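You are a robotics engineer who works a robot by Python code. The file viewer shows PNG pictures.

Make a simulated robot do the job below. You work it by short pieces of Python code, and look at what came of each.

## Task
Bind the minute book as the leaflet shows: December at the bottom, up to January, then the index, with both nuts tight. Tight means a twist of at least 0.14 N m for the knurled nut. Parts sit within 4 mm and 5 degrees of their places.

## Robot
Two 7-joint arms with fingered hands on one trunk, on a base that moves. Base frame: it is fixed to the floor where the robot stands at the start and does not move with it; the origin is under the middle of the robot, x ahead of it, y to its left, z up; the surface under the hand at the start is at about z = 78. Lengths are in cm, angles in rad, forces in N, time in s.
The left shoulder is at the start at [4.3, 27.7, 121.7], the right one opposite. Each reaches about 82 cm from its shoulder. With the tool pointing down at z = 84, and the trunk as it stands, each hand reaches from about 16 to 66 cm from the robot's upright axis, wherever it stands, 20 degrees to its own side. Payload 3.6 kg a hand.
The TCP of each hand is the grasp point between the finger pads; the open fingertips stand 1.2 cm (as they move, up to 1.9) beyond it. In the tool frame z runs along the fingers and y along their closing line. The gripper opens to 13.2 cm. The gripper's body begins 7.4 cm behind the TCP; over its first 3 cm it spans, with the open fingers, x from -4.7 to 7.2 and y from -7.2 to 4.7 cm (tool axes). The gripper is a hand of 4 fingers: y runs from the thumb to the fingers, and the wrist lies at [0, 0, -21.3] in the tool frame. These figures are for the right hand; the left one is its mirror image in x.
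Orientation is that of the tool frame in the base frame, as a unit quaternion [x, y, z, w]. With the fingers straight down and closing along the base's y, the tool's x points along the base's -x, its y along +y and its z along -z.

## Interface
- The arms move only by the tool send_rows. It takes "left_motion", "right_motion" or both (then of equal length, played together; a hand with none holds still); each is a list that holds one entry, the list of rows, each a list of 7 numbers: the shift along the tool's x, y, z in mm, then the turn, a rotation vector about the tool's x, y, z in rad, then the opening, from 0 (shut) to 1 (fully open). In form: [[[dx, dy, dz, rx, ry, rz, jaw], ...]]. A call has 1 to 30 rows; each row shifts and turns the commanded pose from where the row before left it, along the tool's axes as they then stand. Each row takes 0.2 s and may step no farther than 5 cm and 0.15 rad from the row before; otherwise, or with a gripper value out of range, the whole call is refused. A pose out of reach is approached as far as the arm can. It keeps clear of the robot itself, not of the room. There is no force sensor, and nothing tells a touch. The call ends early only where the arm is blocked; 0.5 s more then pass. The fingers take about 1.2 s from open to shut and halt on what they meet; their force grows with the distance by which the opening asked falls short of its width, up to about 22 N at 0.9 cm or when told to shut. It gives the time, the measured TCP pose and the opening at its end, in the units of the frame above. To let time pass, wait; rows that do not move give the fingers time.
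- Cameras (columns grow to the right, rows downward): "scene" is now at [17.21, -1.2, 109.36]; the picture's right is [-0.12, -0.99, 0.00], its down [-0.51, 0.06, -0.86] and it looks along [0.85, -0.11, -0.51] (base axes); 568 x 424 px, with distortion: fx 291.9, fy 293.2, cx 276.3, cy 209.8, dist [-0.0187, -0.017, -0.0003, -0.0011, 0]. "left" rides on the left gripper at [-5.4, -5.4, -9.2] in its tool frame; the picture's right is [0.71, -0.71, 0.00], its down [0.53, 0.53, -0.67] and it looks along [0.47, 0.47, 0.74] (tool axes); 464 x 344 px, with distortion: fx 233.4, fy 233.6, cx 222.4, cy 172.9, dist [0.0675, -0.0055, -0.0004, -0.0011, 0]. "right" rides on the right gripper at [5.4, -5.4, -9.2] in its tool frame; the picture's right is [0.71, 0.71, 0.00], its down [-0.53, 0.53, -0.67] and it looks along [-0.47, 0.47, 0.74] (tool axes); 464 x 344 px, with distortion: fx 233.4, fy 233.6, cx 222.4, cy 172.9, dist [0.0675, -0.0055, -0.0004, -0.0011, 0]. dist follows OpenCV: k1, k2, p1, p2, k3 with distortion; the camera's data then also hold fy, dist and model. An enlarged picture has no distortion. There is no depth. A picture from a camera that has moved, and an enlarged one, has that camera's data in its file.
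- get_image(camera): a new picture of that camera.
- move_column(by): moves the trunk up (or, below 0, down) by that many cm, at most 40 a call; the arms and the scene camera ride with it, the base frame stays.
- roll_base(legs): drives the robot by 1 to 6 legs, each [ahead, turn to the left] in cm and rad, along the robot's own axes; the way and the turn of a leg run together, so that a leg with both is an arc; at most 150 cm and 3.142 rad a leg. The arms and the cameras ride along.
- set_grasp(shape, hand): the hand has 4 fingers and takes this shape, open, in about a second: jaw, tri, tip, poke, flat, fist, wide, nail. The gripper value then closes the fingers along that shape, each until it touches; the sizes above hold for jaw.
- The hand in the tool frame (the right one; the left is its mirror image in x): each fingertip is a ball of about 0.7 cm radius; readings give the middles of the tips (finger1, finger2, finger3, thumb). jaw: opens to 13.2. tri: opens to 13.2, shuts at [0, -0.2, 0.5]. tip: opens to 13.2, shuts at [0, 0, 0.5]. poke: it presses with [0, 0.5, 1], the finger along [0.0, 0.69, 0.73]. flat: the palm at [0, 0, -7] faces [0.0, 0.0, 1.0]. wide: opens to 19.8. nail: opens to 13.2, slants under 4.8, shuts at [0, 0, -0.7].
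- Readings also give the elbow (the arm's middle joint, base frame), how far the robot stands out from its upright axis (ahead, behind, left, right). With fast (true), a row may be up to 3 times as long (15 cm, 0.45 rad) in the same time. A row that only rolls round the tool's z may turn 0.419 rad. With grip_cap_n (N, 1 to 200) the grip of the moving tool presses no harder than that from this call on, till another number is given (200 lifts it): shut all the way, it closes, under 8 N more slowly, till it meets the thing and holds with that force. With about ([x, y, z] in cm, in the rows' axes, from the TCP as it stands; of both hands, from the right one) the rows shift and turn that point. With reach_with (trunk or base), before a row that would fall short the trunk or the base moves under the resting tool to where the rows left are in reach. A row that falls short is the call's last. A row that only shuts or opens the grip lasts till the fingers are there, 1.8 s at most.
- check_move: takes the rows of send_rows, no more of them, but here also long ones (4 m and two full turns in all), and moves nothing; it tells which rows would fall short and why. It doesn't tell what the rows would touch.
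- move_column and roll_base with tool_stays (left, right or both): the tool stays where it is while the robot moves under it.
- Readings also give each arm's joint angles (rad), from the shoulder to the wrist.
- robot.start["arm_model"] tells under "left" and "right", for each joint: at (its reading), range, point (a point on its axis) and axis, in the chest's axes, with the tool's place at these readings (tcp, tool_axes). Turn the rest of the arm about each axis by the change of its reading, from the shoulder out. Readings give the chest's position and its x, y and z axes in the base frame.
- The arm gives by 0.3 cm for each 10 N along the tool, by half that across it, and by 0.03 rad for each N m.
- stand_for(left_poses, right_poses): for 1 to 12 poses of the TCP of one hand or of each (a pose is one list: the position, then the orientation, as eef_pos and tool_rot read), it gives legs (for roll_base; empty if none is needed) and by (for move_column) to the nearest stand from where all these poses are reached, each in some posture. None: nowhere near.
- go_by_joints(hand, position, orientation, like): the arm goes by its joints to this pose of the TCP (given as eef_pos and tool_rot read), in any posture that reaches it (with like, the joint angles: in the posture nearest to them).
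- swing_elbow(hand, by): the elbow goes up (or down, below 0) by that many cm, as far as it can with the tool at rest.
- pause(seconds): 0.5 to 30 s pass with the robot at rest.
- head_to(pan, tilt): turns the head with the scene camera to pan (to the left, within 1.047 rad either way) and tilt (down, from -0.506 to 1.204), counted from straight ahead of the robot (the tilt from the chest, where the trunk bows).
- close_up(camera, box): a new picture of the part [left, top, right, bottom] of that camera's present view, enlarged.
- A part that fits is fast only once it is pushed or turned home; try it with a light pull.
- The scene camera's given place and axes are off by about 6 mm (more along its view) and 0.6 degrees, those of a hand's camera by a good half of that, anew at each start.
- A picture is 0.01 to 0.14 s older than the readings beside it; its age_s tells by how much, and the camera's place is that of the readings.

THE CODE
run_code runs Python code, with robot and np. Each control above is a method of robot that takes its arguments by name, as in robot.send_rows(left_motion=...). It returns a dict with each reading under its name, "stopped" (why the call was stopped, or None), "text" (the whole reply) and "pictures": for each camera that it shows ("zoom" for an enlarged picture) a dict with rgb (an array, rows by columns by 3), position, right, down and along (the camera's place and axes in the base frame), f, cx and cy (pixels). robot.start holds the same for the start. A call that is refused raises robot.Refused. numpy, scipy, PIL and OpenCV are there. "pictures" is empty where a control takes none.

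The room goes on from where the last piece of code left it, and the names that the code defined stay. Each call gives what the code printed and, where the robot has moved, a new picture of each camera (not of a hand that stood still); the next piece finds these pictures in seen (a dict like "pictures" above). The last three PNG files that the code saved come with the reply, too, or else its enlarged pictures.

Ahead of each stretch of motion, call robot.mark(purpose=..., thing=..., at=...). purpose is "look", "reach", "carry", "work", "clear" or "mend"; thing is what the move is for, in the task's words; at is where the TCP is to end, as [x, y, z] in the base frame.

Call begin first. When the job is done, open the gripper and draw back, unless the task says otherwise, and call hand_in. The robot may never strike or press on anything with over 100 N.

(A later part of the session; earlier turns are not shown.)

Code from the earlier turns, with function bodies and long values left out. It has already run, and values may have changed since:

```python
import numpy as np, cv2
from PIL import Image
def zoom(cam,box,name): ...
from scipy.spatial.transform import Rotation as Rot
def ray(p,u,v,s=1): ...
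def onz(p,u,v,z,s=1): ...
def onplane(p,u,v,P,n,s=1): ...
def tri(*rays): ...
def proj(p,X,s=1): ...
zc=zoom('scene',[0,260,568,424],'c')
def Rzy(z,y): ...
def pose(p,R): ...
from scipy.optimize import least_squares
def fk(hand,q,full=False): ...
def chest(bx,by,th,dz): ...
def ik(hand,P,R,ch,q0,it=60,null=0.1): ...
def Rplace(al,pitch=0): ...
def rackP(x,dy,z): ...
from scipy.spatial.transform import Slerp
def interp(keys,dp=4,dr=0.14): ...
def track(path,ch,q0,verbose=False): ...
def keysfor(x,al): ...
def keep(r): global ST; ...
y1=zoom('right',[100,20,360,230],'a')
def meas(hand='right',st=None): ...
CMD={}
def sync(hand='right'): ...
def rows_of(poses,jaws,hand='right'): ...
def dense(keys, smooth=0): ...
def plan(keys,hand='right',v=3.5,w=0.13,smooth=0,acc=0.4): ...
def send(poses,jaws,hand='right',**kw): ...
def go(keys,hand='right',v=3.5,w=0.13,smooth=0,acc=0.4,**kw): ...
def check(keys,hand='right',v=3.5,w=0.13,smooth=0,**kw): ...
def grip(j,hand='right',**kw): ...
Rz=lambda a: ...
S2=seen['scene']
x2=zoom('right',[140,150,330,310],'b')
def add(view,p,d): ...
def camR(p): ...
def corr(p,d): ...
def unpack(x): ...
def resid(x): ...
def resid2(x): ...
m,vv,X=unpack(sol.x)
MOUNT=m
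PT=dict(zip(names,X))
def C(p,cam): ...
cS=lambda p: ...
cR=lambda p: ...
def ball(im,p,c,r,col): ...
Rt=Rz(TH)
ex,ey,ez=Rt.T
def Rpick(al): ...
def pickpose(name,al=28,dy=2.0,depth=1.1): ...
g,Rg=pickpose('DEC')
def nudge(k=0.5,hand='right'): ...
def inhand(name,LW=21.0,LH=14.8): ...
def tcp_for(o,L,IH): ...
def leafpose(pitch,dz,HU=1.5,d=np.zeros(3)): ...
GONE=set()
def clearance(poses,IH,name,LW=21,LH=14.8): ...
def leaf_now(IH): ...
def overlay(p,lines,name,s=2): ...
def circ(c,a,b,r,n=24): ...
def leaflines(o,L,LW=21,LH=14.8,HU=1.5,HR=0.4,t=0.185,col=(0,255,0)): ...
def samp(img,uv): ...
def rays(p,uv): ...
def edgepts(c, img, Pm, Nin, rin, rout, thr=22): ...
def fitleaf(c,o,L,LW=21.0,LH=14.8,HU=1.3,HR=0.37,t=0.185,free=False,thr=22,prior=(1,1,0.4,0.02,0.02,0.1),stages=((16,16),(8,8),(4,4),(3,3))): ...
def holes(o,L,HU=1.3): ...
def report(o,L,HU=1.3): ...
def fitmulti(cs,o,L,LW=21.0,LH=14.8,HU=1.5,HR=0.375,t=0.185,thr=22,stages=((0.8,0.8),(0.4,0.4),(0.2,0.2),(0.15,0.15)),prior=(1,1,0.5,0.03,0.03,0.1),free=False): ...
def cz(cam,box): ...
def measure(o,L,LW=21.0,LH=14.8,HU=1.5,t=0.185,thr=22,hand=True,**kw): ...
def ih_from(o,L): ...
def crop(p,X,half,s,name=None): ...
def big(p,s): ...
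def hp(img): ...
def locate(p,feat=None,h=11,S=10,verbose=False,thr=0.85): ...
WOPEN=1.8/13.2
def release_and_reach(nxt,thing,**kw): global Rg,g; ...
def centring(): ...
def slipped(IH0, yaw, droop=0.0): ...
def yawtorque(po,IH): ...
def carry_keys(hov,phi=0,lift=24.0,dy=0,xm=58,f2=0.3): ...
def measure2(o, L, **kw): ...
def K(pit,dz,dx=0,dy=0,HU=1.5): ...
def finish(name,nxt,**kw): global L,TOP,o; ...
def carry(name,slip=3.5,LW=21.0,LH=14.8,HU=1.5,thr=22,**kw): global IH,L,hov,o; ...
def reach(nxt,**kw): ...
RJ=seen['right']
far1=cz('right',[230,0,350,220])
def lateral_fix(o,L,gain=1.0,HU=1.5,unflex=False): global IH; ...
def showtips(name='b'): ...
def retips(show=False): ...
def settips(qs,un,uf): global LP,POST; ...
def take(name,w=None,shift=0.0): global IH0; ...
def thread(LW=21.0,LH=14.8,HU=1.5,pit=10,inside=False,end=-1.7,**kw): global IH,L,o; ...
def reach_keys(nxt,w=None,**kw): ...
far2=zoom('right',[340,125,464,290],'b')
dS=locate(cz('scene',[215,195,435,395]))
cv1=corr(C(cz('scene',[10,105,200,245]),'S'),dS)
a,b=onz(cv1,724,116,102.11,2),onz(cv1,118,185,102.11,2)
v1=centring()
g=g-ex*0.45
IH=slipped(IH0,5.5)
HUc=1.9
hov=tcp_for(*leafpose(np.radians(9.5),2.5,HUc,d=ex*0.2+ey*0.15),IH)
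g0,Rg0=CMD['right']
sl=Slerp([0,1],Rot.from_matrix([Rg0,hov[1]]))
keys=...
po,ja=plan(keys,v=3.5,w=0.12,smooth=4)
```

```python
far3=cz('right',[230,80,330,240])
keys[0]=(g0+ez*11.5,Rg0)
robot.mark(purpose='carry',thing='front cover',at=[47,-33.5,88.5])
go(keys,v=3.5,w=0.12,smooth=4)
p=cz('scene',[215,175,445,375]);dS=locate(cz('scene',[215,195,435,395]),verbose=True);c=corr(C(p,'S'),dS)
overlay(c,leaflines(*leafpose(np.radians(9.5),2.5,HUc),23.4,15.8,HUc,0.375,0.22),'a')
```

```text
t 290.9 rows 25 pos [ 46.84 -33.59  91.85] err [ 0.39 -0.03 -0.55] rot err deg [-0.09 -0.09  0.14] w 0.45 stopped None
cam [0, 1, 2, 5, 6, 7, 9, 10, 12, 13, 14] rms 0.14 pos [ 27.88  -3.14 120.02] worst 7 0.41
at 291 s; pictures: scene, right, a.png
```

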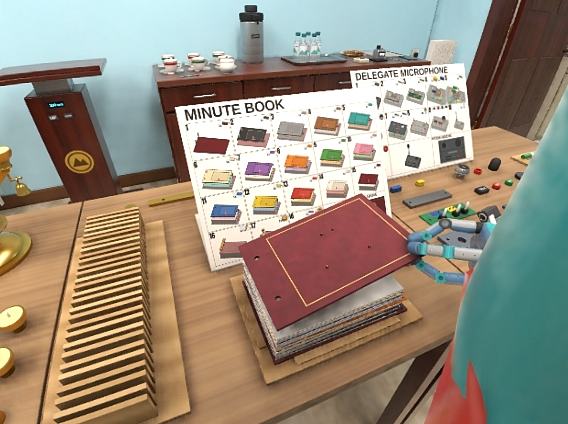

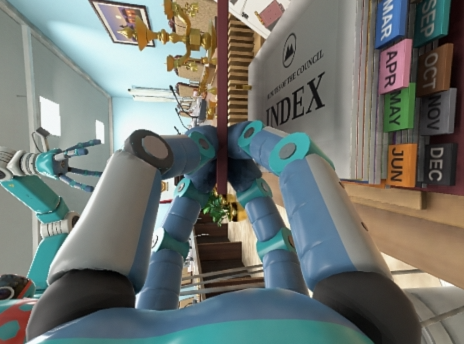

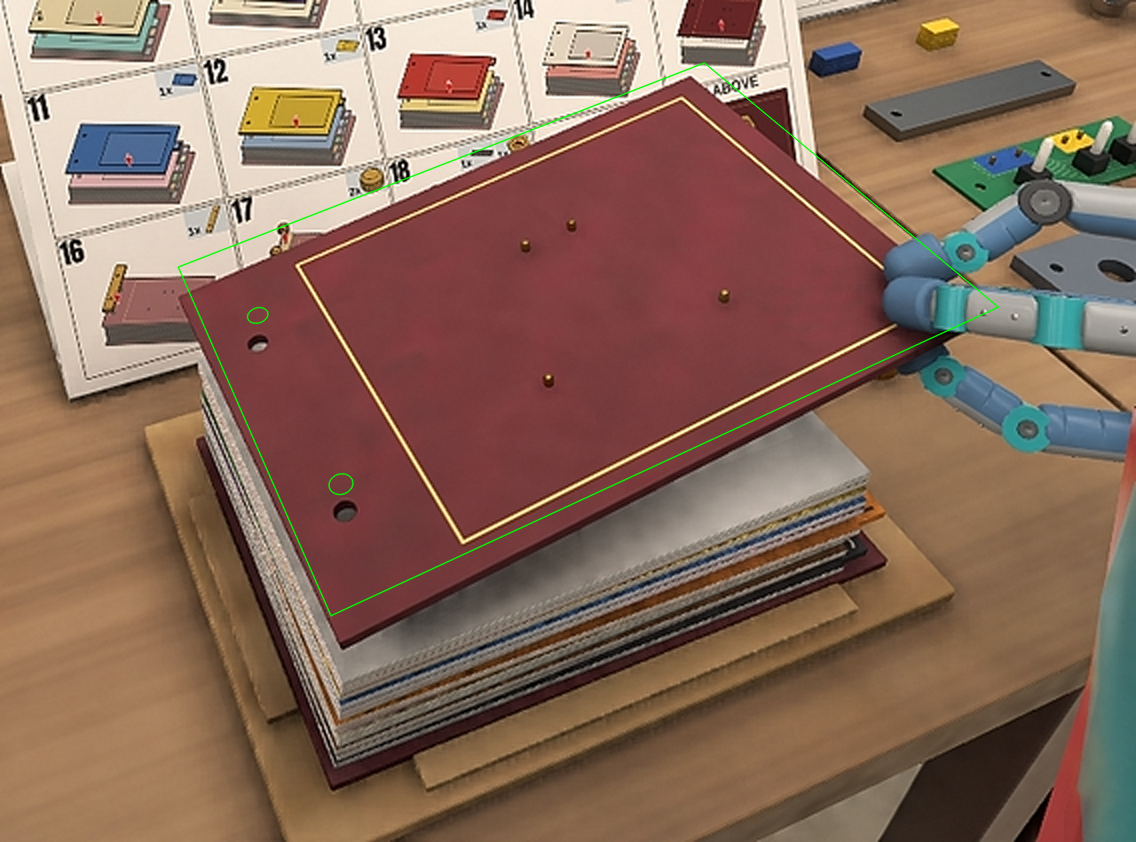

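```python
o0,L0=leafpose(np.radians(9.5),2.5,HUc)
M=np.array([[0,7.9,.22],[0,-7.9,.22],[23.4,7.9,.22],[1.9,-4,.22],[1.9,4,.22]]);U=np.array([(180,298),(342,642),(690,76),(344,511),(258,342)])
ps=lambda x:(o0+x[:3],Rot.from_rotvec(x[3:]).as_matrix()@L0)
s=least_squares(lambda x:np.r_[(proj(c,ps(x)[0]+M@ps(x)[1].T,2)-U).ravel(),x[3:]/0.05],np.zeros(6));o,L=ps(s.x);print(s.fun.round(1));report(o,L,HUc)
def measureC(o,L,LW=23.4,LH=15.8,HU=1.9,t=0.22,thr=14,**kw):
    p=cz('scene',[215,195,435,395]);dS=locate(p,verbose=True);c=corr(C(cz('scene',[215,175,445,375]),'S'),dS)
    o,L,info=fitmulti([c],o,L,LW,LH,HU,t=t,thr=thr+6,stages=((0.6,0.8),(0.45,0.45),(0.3,0.3)))
    full=dict(c);full.update({k:S2[k] for k in('f','fy','cx','cy','dist')});cs=[]
    for u,v in((3,-4),(3,4),(LW-7,-4),(LW-5,4)):
        q=proj(full,o+L@[u,v,0])[0];cs.append(corr(C(cz('scene',[q[0]-60,q[1]-45,q[0]+60,q[1]+45]),'S'),dS))
    o,L,info=fitmulti(cs,o,L,LW,LH,HU,t=t,thr=thr,stages=((0.3,0.3),(0.2,0.2),(0.15,0.15)),**kw);print(info);report(o,L,HU)
    overlay(c,leaflines(o,L,LW,LH,HU,0.375,t)+[(np.array([PT[f'post {a} base'],PT[f'post {a} tip']]),(0,255,255)) for a in('near','far')],'a')
    global CS;CS=cs
    return o,L
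o1,L1=measureC(o,L,free=True)
o,L=measureC(o1,L1)
overlay(CS[0],leaflines(o,L,23.4,15.8,1.9,0.375,0.22),'b')
```

```text
[-0.9 -0.9 -1.6  0.1 -0.3 -0.1  1.9 -0.6  0.9  1.5 -0.5  0.1  0.5]
holes - tips (book axes) [[-0.04, -0.18, 1.15], [-0.05, -0.0, 1.1]] tilt deg (about ex,ey,ez) [-10.93   0.24   1.33]
cam [0, 1, 2, 5, 6, 7, 9, 10, 12, 13, 14] rms 0.14 pos [ 27.88  -3.14 120.02] worst 7 0.44
dims [1.872, 0.387, 23.33, 15.748]
{0: (66, 67, -0.0), 1: (48, 48, -0.0), 2: (60, 60, 0.001), 3: (38, 38, -0.001), 4: (43, 43, 0.003), 5: (48, 48, -0.002)}
holes - tips (book axes) [[-0.19, -0.12, 1.33], [-0.19, 0.05, 1.29]] tilt deg (about ex,ey,ez) [-10.82   0.15   1.28]
cam [0, 1, 2, 5, 6, 7, 9, 10, 12, 13, 14] rms 0.14 pos [ 27.89  -3.14 120.02] worst 7 0.43
{0: (66, 66, 0.005), 1: (48, 48, 0.0), 2: (58, 60, 0.002), 3: (38, 38, -0.002), 4: (39, 43, 0.015), 5: (48, 48, 0.008)}
holes - tips (book axes) [[-0.12, -0.14, 1.25], [-0.12, 0.04, 1.21]] tilt deg (about ex,ey,ez) [-10.8    0.18   1.28]
at 291 s; pictures: a.png, b.png
```

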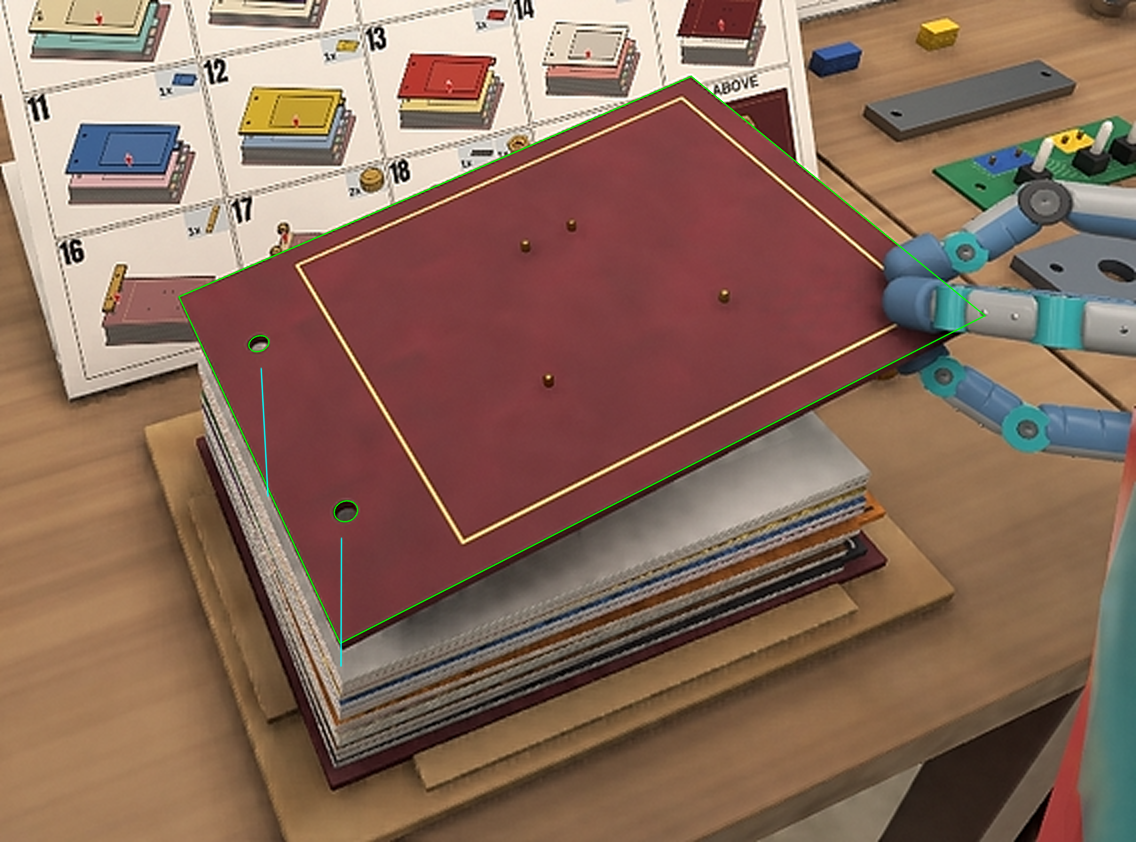

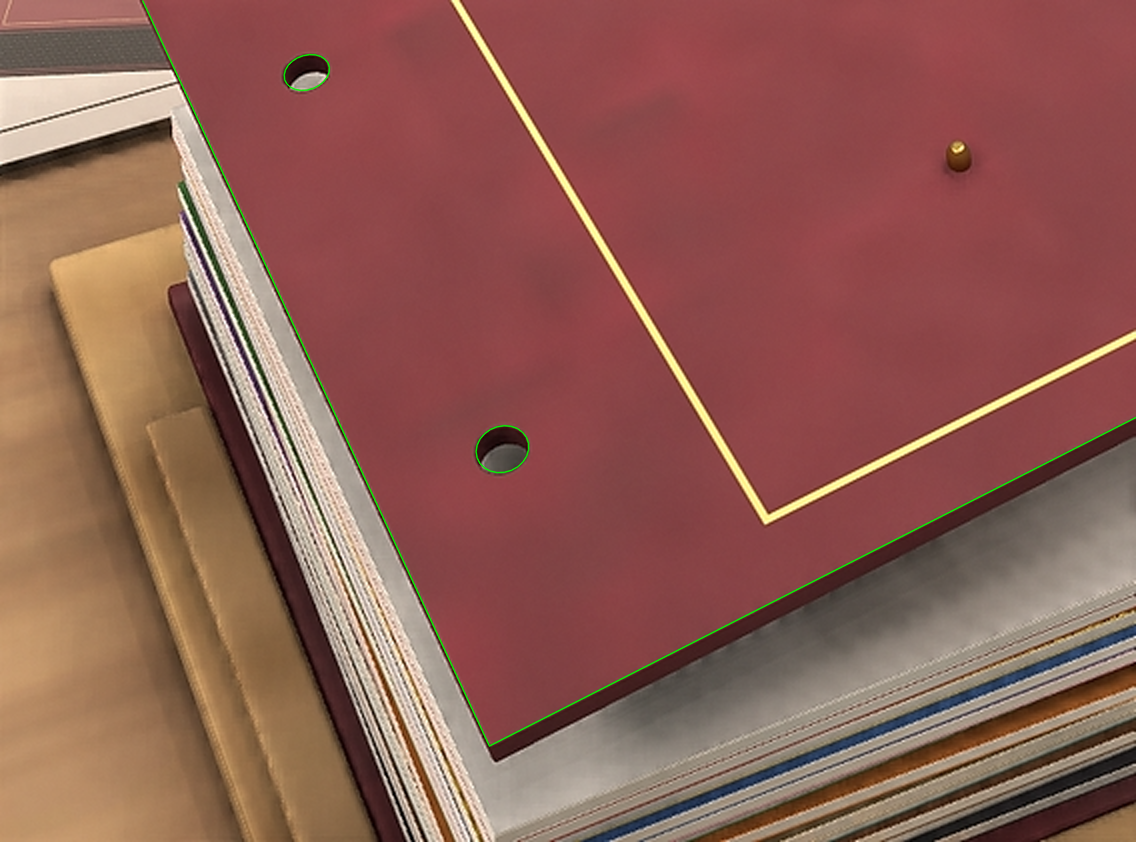

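```python
measureL=measure;measure=measureC
CD=dict(LW=23.35,LH=15.76,HU=1.88)
o,L=measureC(o,L,**CD)
thread(pit=9,end=-1.5,**CD)
```

```text
cam [0, 1, 2, 5, 6, 7, 9, 10, 12, 13, 14] rms 0.14 pos [ 27.88  -3.14 120.02] worst 7 0.41
{0: (66, 66, 0.001), 1: (48, 48, -0.0), 2: (58, 60, 0.001), 3: (38, 38, -0.001), 4: (41, 43, 0.013), 5: (48, 48, 0.009)}
holes - tips (book axes) [[-0.17, -0.11, 1.31], [-0.17, 0.07, 1.27]] tilt deg (about ex,ey,ez) [-10.79   0.16   1.29]
t 292.6 rows 6 pos [ 46.3  -33.55  89.77] err [ 0.14 -0.03 -0.23] rot err deg [-0.1  -0.37  0.11] w 0.45 stopped None
cam [0, 1, 2, 5, 6, 7, 9, 10, 12, 13, 14] rms 0.11 pos [ 27.88  -3.12 120.03] worst 7 0.25
{0: (65, 66, 0.0), 1: (49, 49, -0.001), 2: (56, 60, 0.0), 3: (39, 39, -0.001), 4: (41, 41, 0.011), 5: (47, 48, 0.011)}
holes - tips (book axes) [[-0.07, 0.03, -0.11], [-0.08, 0.01, -0.06]] tilt deg (about ex,ey,ez) [-8.89 -0.32 -0.21]
t 293.7 rows 3 pos [ 46.41 -33.69  88.56] err [ 0.14 -0.08 -0.39] rot err deg [-0.04 -0.5   0.04] w 0.45 stopped None
cam [0, 1, 2, 5, 6, 7, 9, 10, 12, 13, 14] rms 0.11 pos [ 27.87  -3.11 120.02] worst 0 0.3
{0: (64, 64, 0.001), 1: (50, 50, 0.0), 2: (62, 63, -0.001), 3: (39, 39, -0.001), 4: (23, 33, 0.025), 5: (32, 44, 0.026)}
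holes - tips (book axes) [[-0.04, -0.09, -1.26], [-0.04, -0.08, -1.21]] tilt deg (about ex,ey,ez) [-8.9  -0.37  0.02]
through
at 294 s; pictures: scene, right, a.png
```

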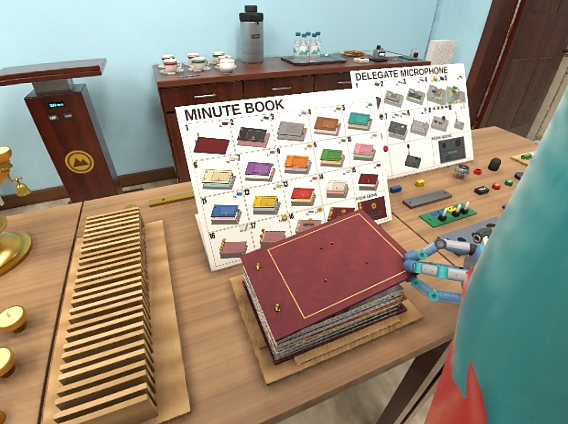

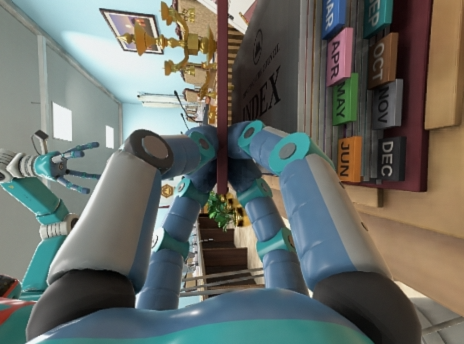

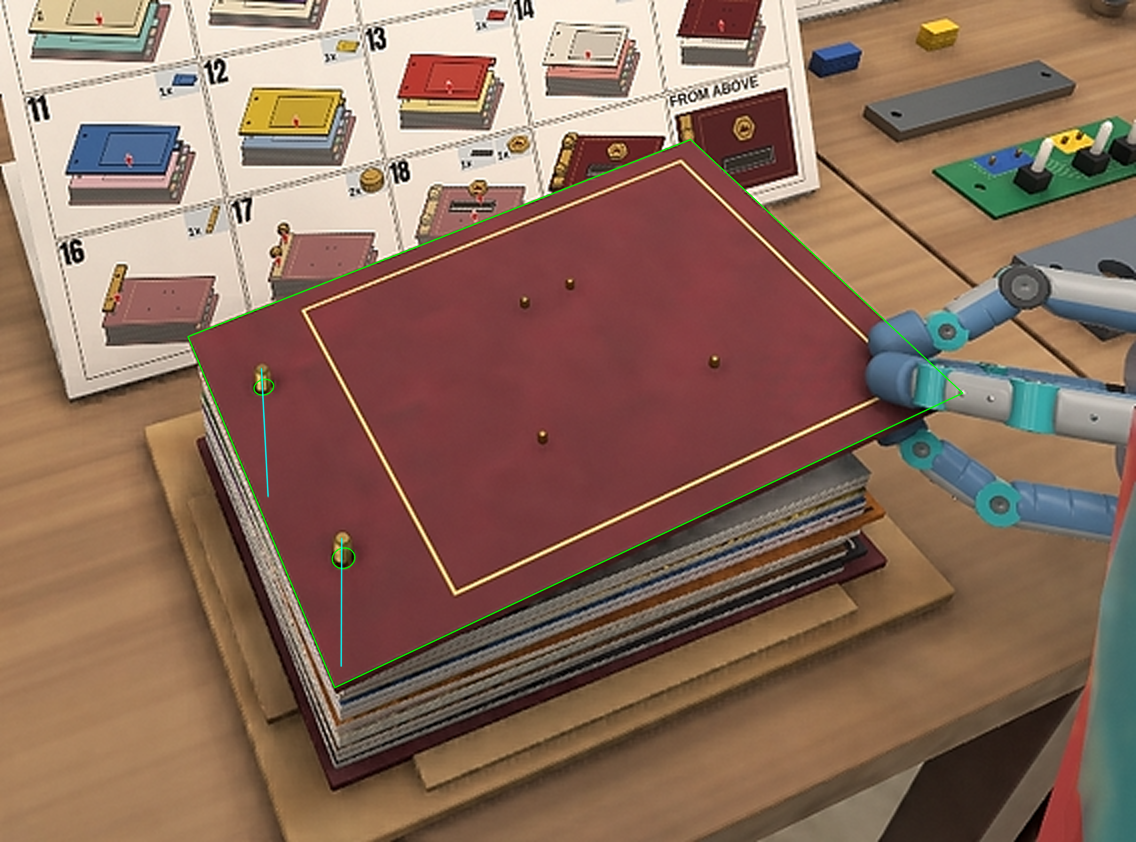

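```python
lateral_fix(o,L,HU=1.88,gain=0.7)
go([K(6.5,-1.85,0,0,1.88)],v=1.0,acc=0.5)
p,R=CMD['right'];back=R[:,2]*[1,1,0];back=-back/np.linalg.norm(back)
robot.mark(purpose='clear',thing='front cover',at=[float(a) for a in p+back*4.5])
grip(2.0/13.2);go([(p+back*4.5,R)],v=1.8,acc=0.5);GONE.add('COV')
o,L=measureC(*leafpose(0,-2.05,1.88),**CD);COVER=(o,L)
dS=locate(cz('scene',[215,195,435,395]))
pz=corr(C(cz('scene',[290,235,385,305]),'S'),dS);Image.fromarray(big(pz,2)).save('b.png')
lg=corr(C(cz('scene',[360,300,480,424]),'S'),dS);Image.fromarray(big(lg,2)).save('c.png')
```

```text
t 295.5 rows 3 pos [ 46.44 -33.67  87.43] err [ 0.16 -0.   -0.29] rot err deg [-0.17 -0.39 -0.13] w 0.46 stopped None
t 297.0 rows 1 pos [ 46.37 -33.63  87.39] err [ 0.09  0.04 -0.33] rot err deg [ 0.08 -0.52 -0.04] w 2.23 stopped None
t 298.2 rows 4 pos [ 43.42 -36.92  87.43] err [ 0.25  0.   -0.29] rot err deg [ 0.08 -0.52 -0.04] w 1.89 stopped None
cam [0, 1, 2, 5, 6, 7, 9, 10, 12, 13, 14] rms 0.08 pos [ 27.86  -3.12 120.05] worst 1 0.18
{0: (65, 65, 0.001), 1: (55, 55, 0.001), 2: (63, 64, -0.0), 3: (42, 42, -0.0), 4: (26, 42, 0.022), 5: (31, 46, 0.028)}
holes - tips (book axes) [[0.06, -0.08, -1.98], [0.06, 0.02, -1.98]] tilt deg (about ex,ey,ez) [-0.01 -0.02  0.69]
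at 298 s; pictures: scene, right, a.png, b.png, c.png
```

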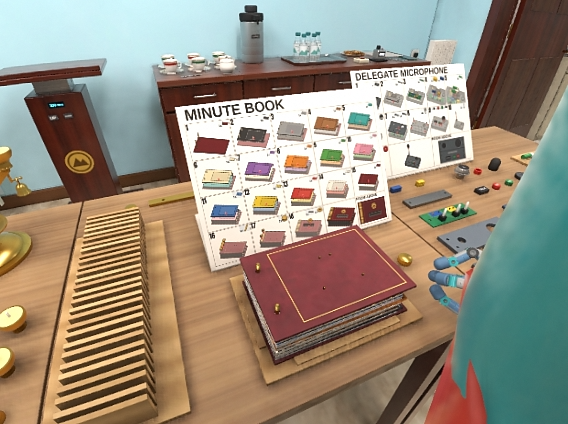

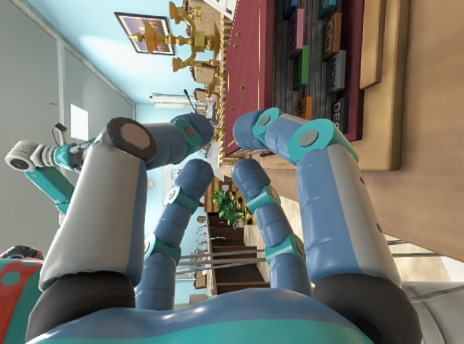

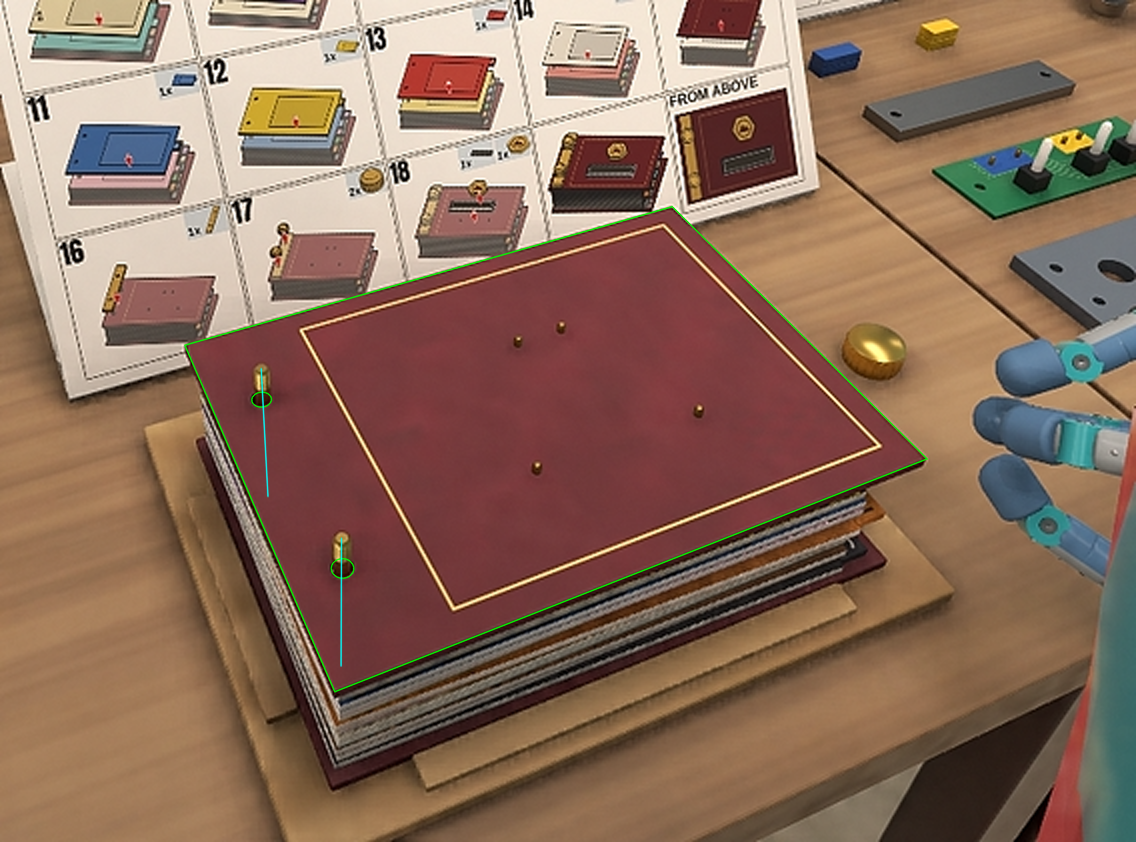

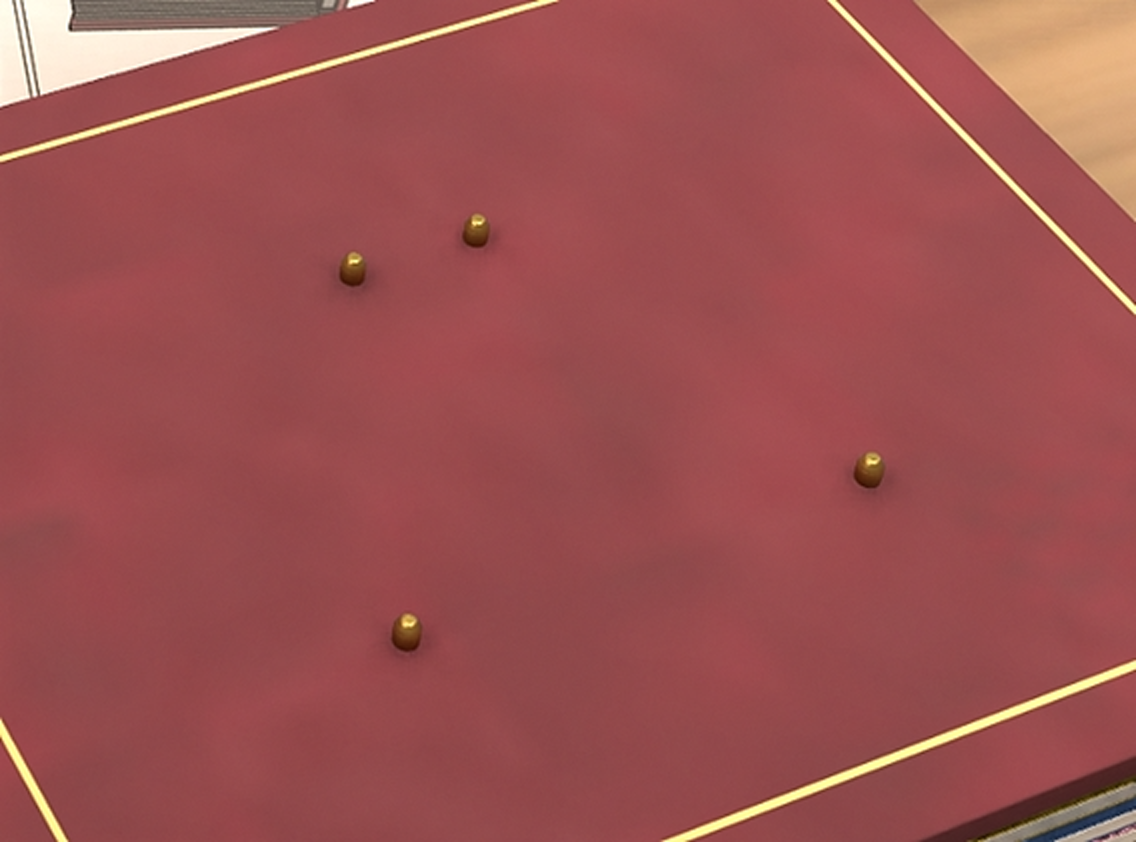

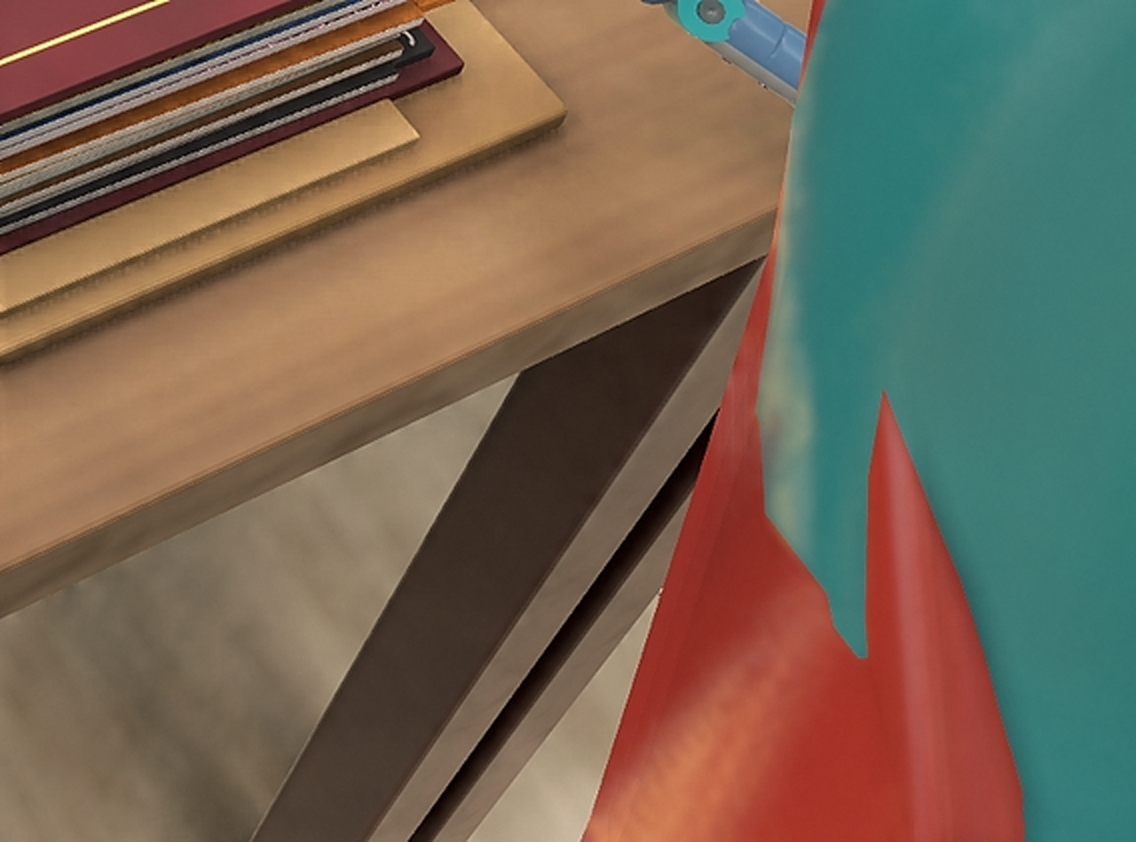

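```python
ZC=(COVER[0]+COVER[1][:,2]*0.22)[2];print('cover top',ZC)
PIN={}
for k,(base,tip) in {'E1':((352,277),(354,257)),'E2':((476,238),(478,218)),'L1':((407,640),(409,619)),'L2':((869,478),(873,457))}.items():
    b=onz(pz,*base,ZC,2);o_,d_=ray(pz,*tip,2);X,e=tri((o_,d_),(b,ez));PIN[k]=b;print(k,b,'in cover',COVER[1].T@(b-COVER[0]),'h',round(X[2]-ZC,2))
n1=corr(C(cz('scene',[370,232,440,285]),'S'),dS);Image.fromarray(big(n1,2)).save('a.png')
b1=corr(C(cz('scene',[130,170,225,235]),'S'),dS);Image.fromarray(big(b1,2)).save('b.png')
Image.fromarray(big(far3,2)).save('c.png')
def vline(*rs):
    return tri(*[(np.r_[o[:2],0],np.r_[d[:2]/np.linalg.norm(d[:2]),0]) for o,d in rs])
czc=corr(zc,MOUNT['S']+vv['S0'])
print('right leg far-left edge',vline(ray(czc,900,712,2),ray(lg,390,600,2)),'near-left',vline(ray(czc,960,712,2),ray(lg,545,590,2)))
for n,uv in {'table NL':(215,617),'table NR':(1125,563),'table far':(510,297),'table far L':(130,303)}.items(): print(n,onz(czc,*uv,78,2))
for uv in [(365,740),(330,740),(300,740)]:
    print('left leg',[onplane(czc,*uv,[x,0,0],[1,0,0],2) for x in (44,48)])
```

```text
cover top 84.99747802919406
E1 [ 56.11 -24.4   85.  ] in cover [12.4   2.82  0.22] h 0.39
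E2 [ 56.04 -26.42  85.  ] in cover [14.41  2.82  0.22] h 0.39
L1 [ 50.41 -21.68  85.  ] in cover [ 9.91 -2.99  0.22] h 0.4
L2 [ 50.12 -28.67  85.  ] in cover [16.9  -3.    0.22] h 0.4
right leg far-left edge (array([ 45.01, -47.4 ,   0.  ]), [0.0, 0.0]) near-left (array([ 41.07, -48.67,   0.  ]), [0.0, 0.0])
table NL [41.87 18.64 78.  ]
table NR [ 38.85 -49.51  78.  ]
table far [102.13  -5.64  78.  ]
table far L [105.83  56.34  78.  ]
left leg [array([44.  , 12.56, 55.86]), array([48.  , 14.48, 48.19])]
left leg [array([44.  , 15.64, 56.59]), array([48.  , 18.  , 49.03])]
left leg [array([44.  , 18.22, 57.21]), array([48.  , 20.94, 49.73])]
at 298 s; pictures: a.png, b.png, c.png
```

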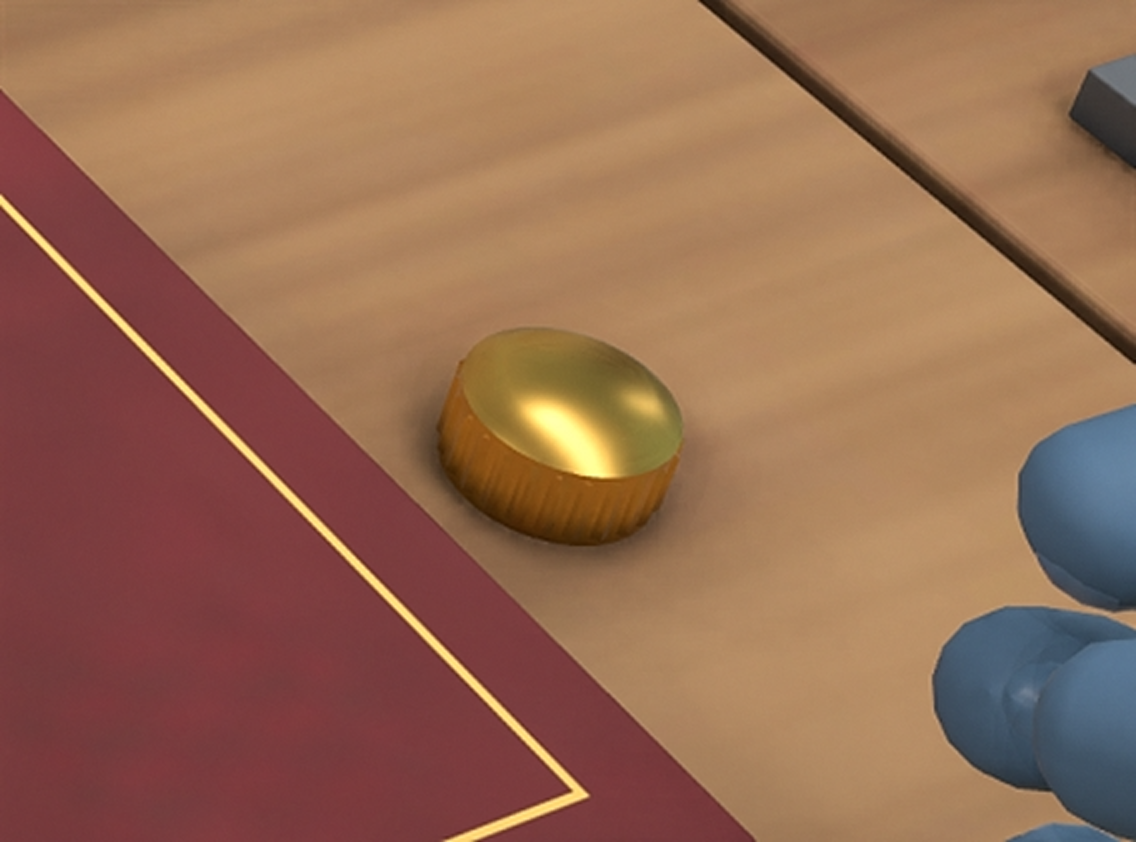

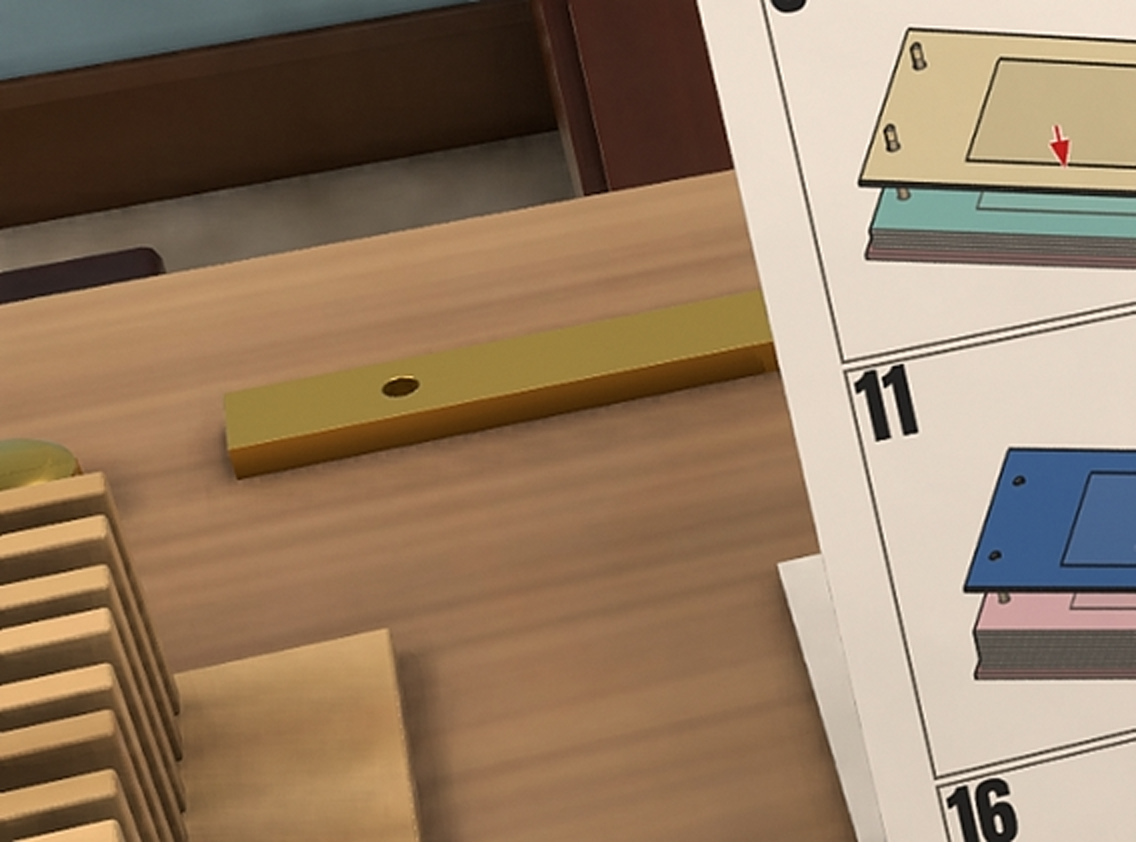

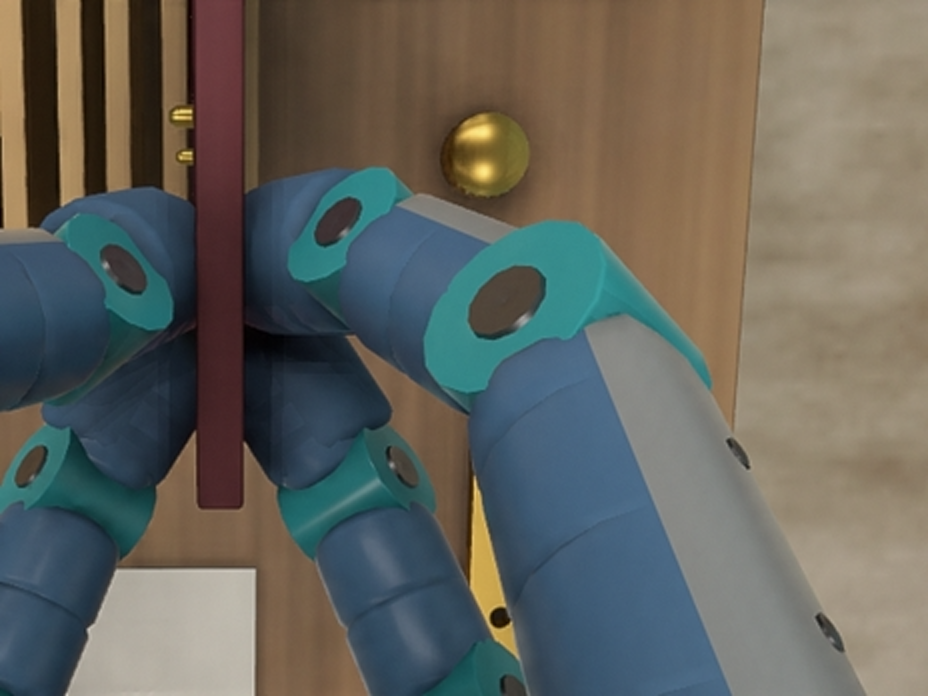

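```python
c2_,c3_,c1_=C(far2,'R'),C(far3,'R'),C(far1,'R')
print('bar hole L',tri(ray(b1,401,386,2),ray(c2_,792,97,2),ray(C(v1,'R'),736,392,2)))
print('bar hole R',tri(ray(c2_,753,313,2),ray(c3_,500,617,2),ray(C(x2,'R'),443,286,2)))
for n,uv in {'LF top':(224,395),'LN top':(229,449)}.items():print(n,onz(b1,*uv,78.8,2))
print('LN bottom',onz(b1,236,477,78.0,2),onplane(b1,236,477,onz(b1,229,449,78.8,2),ex,2))
for n,uv in {'RN top':(709,402),'RF top':(766,400)}.items():print(n,onz(c2_,*uv,78.8,2))
print('nut2',tri(ray(c3_,487,152,2),ray(c1_,520,262,2),ray(C(y1,'R'),158,342,2)),onz(c3_,487,152,79.1,2),onz(c1_,520,262,79.1,2))
print('nut2 dia',np.linalg.norm(onz(c3_,443,155,79,2)-onz(c3_,529,155,79,2)))
print('label corners',onz(c2_,686,508,78.7,2),onz(c2_,760,517,78.7,2))
# nut 1: fit a cylinder to its outline
top=np.array([(461,375),(475,420),(520,455),(570,473),(620,479),(665,465),(682,430)]);bot=np.array([(440,455),(465,500),(520,532),(580,545),(630,535)])
def f(x):
    a=[np.linalg.norm(onz(n1,*u,78+x[3],2)[:2]-x[:2])-x[2] for u in top];b=[np.linalg.norm(onz(n1,*u,78,2)[:2]-x[:2])-x[2] for u in bot];return a+b
s=least_squares(f,[54,-43,1.3,1.1]);print('nut1',s.x,s.fun);NUT1=s.x
def stand(bx,by,th):
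    Rz_=Rz(th);cs=np.array([[25,21.5,0],[25,-21.5,0],[-25,-21.5,0],[-25,21.5,0]])@Rz_.T+[bx,by,0]
    def d(p):
        q=np.abs(Rz_.T@(np.r_[p,0]-[bx,by,0]))[:2]-[25,21.5];return np.linalg.norm(np.maximum(q,0))+min(q.max(),0)
    return min(d(p) for p in [(43.5,14),(48,14),(41,-47),(45,-47.4)])
lt=PT['leaflet TL']
def armclear(pts):
    S=np.array([pts[3]+(pts[5]-pts[3])*t for t in np.linspace(0,1,15)]);q=(S-lt)@Rt
    return np.sqrt(q[:,0]**2+np.maximum(q[:,1],0)**2+np.maximum(q[:,2],0)**2).min()
Rdown=lambda yaw:Rz(yaw)@np.diag([-1.,1,-1])
for st in [(25,-14,0.9),(26,-14,1.05),(25,-12,1.2),(24,-16,1.4)]:
  for dz in (0,5,10):
    ch=chest(*st,dz);out=[]
    for n,P in [('bar',[95.2,-7.2,79]),('nut2',[94.2,4,79]),('label',[94.8,-23,79]),('emb',[94.5,-34,79]),('postN',[49.7,-13.5,88]),('lab',[50.2,-25,87])]:
        q,e,pts=ik('right',P,Rdown(-0.8),ch,[0.8,0.8,-0.5,1.3,-1,1.2,-1.5],it=40)
        out.append(f'{n} q4={q[3]:.2f} e={e:.1f}'+(f' cl={armclear(pts):.0f}' if P[0]>90 else ''))
    print(st,dz,'legs',round(stand(*st),1),(ch[1]@np.array([3.81,-27.83,1.55])+ch[0]).round(0),out)
```

```text
bar hole L (array([94.88, -3.06, 78.79]), [0.06, 0.05, 0.09])
bar hole R (array([ 94.56, -11.11,  78.73]), [0.06, 0.02, 0.08])
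LF top [96.08  0.31 78.8 ]
LN top [93.96  0.41 78.8 ]
LN bottom [94.11  0.45 78.  ] [93.96  0.44 78.1 ]
RN top [ 93.18 -14.54  78.8 ]
RF top [ 95.33 -14.58  78.8 ]
nut2 (array([94.76,  4.77, 77.49]), [0.07, 0.06, 0.13]) [94.28  4.69 79.1 ] [94.15  4.68 79.1 ]
nut2 dia 2.7856960936920614
label corners [ 92.86 -18.96  78.7 ] [ 95.79 -19.5   78.7 ]
nut1 [ 53.85 -43.38   1.3    1.16] [-0.01  0.03  0.   -0.03  0.    0.01  0.   -0.02  0.02 -0.01 -0.   -0.  ]
(25, -14, 0.9) 0 legs 8.4 [ 50. -28. 121.] ['bar q4=1.09 e=0.0 cl=5', 'nut2 q4=0.64 e=0.0 cl=3', 'label q4=1.37 e=0.0 cl=6', 'emb q4=1.38 e=6.2 cl=5', 'postN q4=2.51 e=13.5', 'lab q4=2.51 e=36.8']
(25, -14, 0.9) 5 legs 8.4 [ 50. -28. 126.] ['bar q4=0.92 e=0.0 cl=6', 'nut2 q4=0.30 e=4.2 cl=4', 'label q4=1.24 e=0.8 cl=7', 'emb q4=1.25 e=7.5 cl=6', 'postN q4=2.51 e=5.2', 'lab q4=2.51 e=19.3']
(25, -14, 0.9) 10 legs 8.4 [ 50. -28. 131.] ['bar q4=0.64 e=2.6 cl=5', 'nut2 q4=0.34 e=9.3 cl=4', 'label q4=1.05 e=3.3 cl=7', 'emb q4=1.07 e=9.8 cl=6', 'postN q4=2.45 e=0.0', 'lab q4=2.51 e=6.5']
(26, -14, 1.05) 0 legs 7.9 [ 52. -24. 121.] ['bar q4=1.34 e=0.0 cl=7', 'nut2 q4=1.07 e=0.0 cl=6', 'label q4=1.53 e=0.0 cl=8', 'emb q4=1.48 e=6.0 cl=6', 'postN q4=2.51 e=20.9', 'lab q4=2.51 e=44.8']
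(26, -14, 1.05) 5 legs 7.9 [ 52. -24. 126.] ['bar q4=1.20 e=0.0 cl=8', 'nut2 q4=0.89 e=0.0 cl=6', 'label q4=1.40 e=0.0 cl=8', 'emb q4=1.36 e=7.0 cl=7', 'postN q4=2.51 e=11.0', 'lab q4=2.51 e=26.1']
(26, -14, 1.05) 10 legs 7.9 [ 52. -24. 131.] ['bar q4=1.01 e=0.0 cl=8', 'nut2 q4=0.60 e=0.0 cl=6', 'label q4=1.24 e=0.7 cl=8', 'emb q4=1.20 e=8.9 cl=8', 'postN q4=2.51 e=0.6', 'lab q4=2.51 e=15.5']
(25, -12, 1.2) 0 legs 5.9 [ 53. -18. 121.] ['bar q4=1.45 e=0.0 cl=8', 'nut2 q4=1.28 e=0.0 cl=7', 'label q4=1.51 e=1.8 cl=8', 'emb q4=1.42 e=10.6 cl=5', 'postN q4=2.51 e=32.8', 'lab q4=2.51 e=71.6']
(25, -12, 1.2) 5 legs 5.9 [ 53. -18. 126.] ['bar q4=1.32 e=0.0 cl=8', 'nut2 q4=1.14 e=0.0 cl=7', 'label q4=1.40 e=2.6 cl=9', 'emb q4=1.30 e=11.9 cl=6', 'postN q4=2.51 e=19.3', 'lab q4=2.51 e=39.8']
(25, -12, 1.2) 10 legs 5.9 [ 53. -18. 131.] ['bar q4=1.15 e=0.0 cl=8', 'nut2 q4=0.94 e=0.0 cl=7', 'label q4=1.25 e=4.2 cl=8', 'emb q4=1.13 e=14.1 cl=7', 'postN q4=2.51 e=6.5', 'lab q4=2.51 e=26.0']
(24, -16, 1.4) 0 legs 2.7 [ 52. -17. 121.] ['bar q4=1.45 e=0.0 cl=9', 'nut2 q4=1.31 e=0.0 cl=7', 'label q4=1.51 e=2.3 cl=6', 'emb q4=1.41 e=11.7 cl=5', 'postN q4=2.51 e=37.1', 'lab q4=2.51 e=62.2']
(24, -16, 1.4) 5 legs 2.7 [ 52. -17. 126.] ['bar q4=1.33 e=0.0 cl=9', 'nut2 q4=1.17 e=0.0 cl=8', 'label q4=1.39 e=3.3 cl=8', 'emb q4=1.28 e=13.0 cl=6', 'postN q4=2.51 e=21.2', 'lab q4=2.51 e=42.3']
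(24, -16, 1.4) 10 legs 2.7 [ 52. -17. 131.] ['bar q4=1.16 e=0.0 cl=9', 'nut2 q4=0.98 e=0.0 cl=8', 'label q4=1.23 e=5.1 cl=8', 'emb q4=1.11 e=15.4 cl=6', 'postN q4=2.51 e=8.3', 'lab q4=2.51 e=29.7']
at 298 s; pictures: none, as the robot has not moved
```

```python
r=robot.get_image(camera='left');LL=r['pictures']['left'];Image.fromarray(big(LL,2)).save('a.png')
r=robot.get_image(camera='right');RR=r['pictures']['right'];Image.fromarray(big(RR,2)).save('b.png')
Image.fromarray(big(RJ,2)).save('c.png')
print(LL['position'],RR['position'])
```

```text
[ 56.04  25.27 127.91] [ 42.43 -48.93  88.59]
at 298 s; pictures: a.png, b.png, c.png
```

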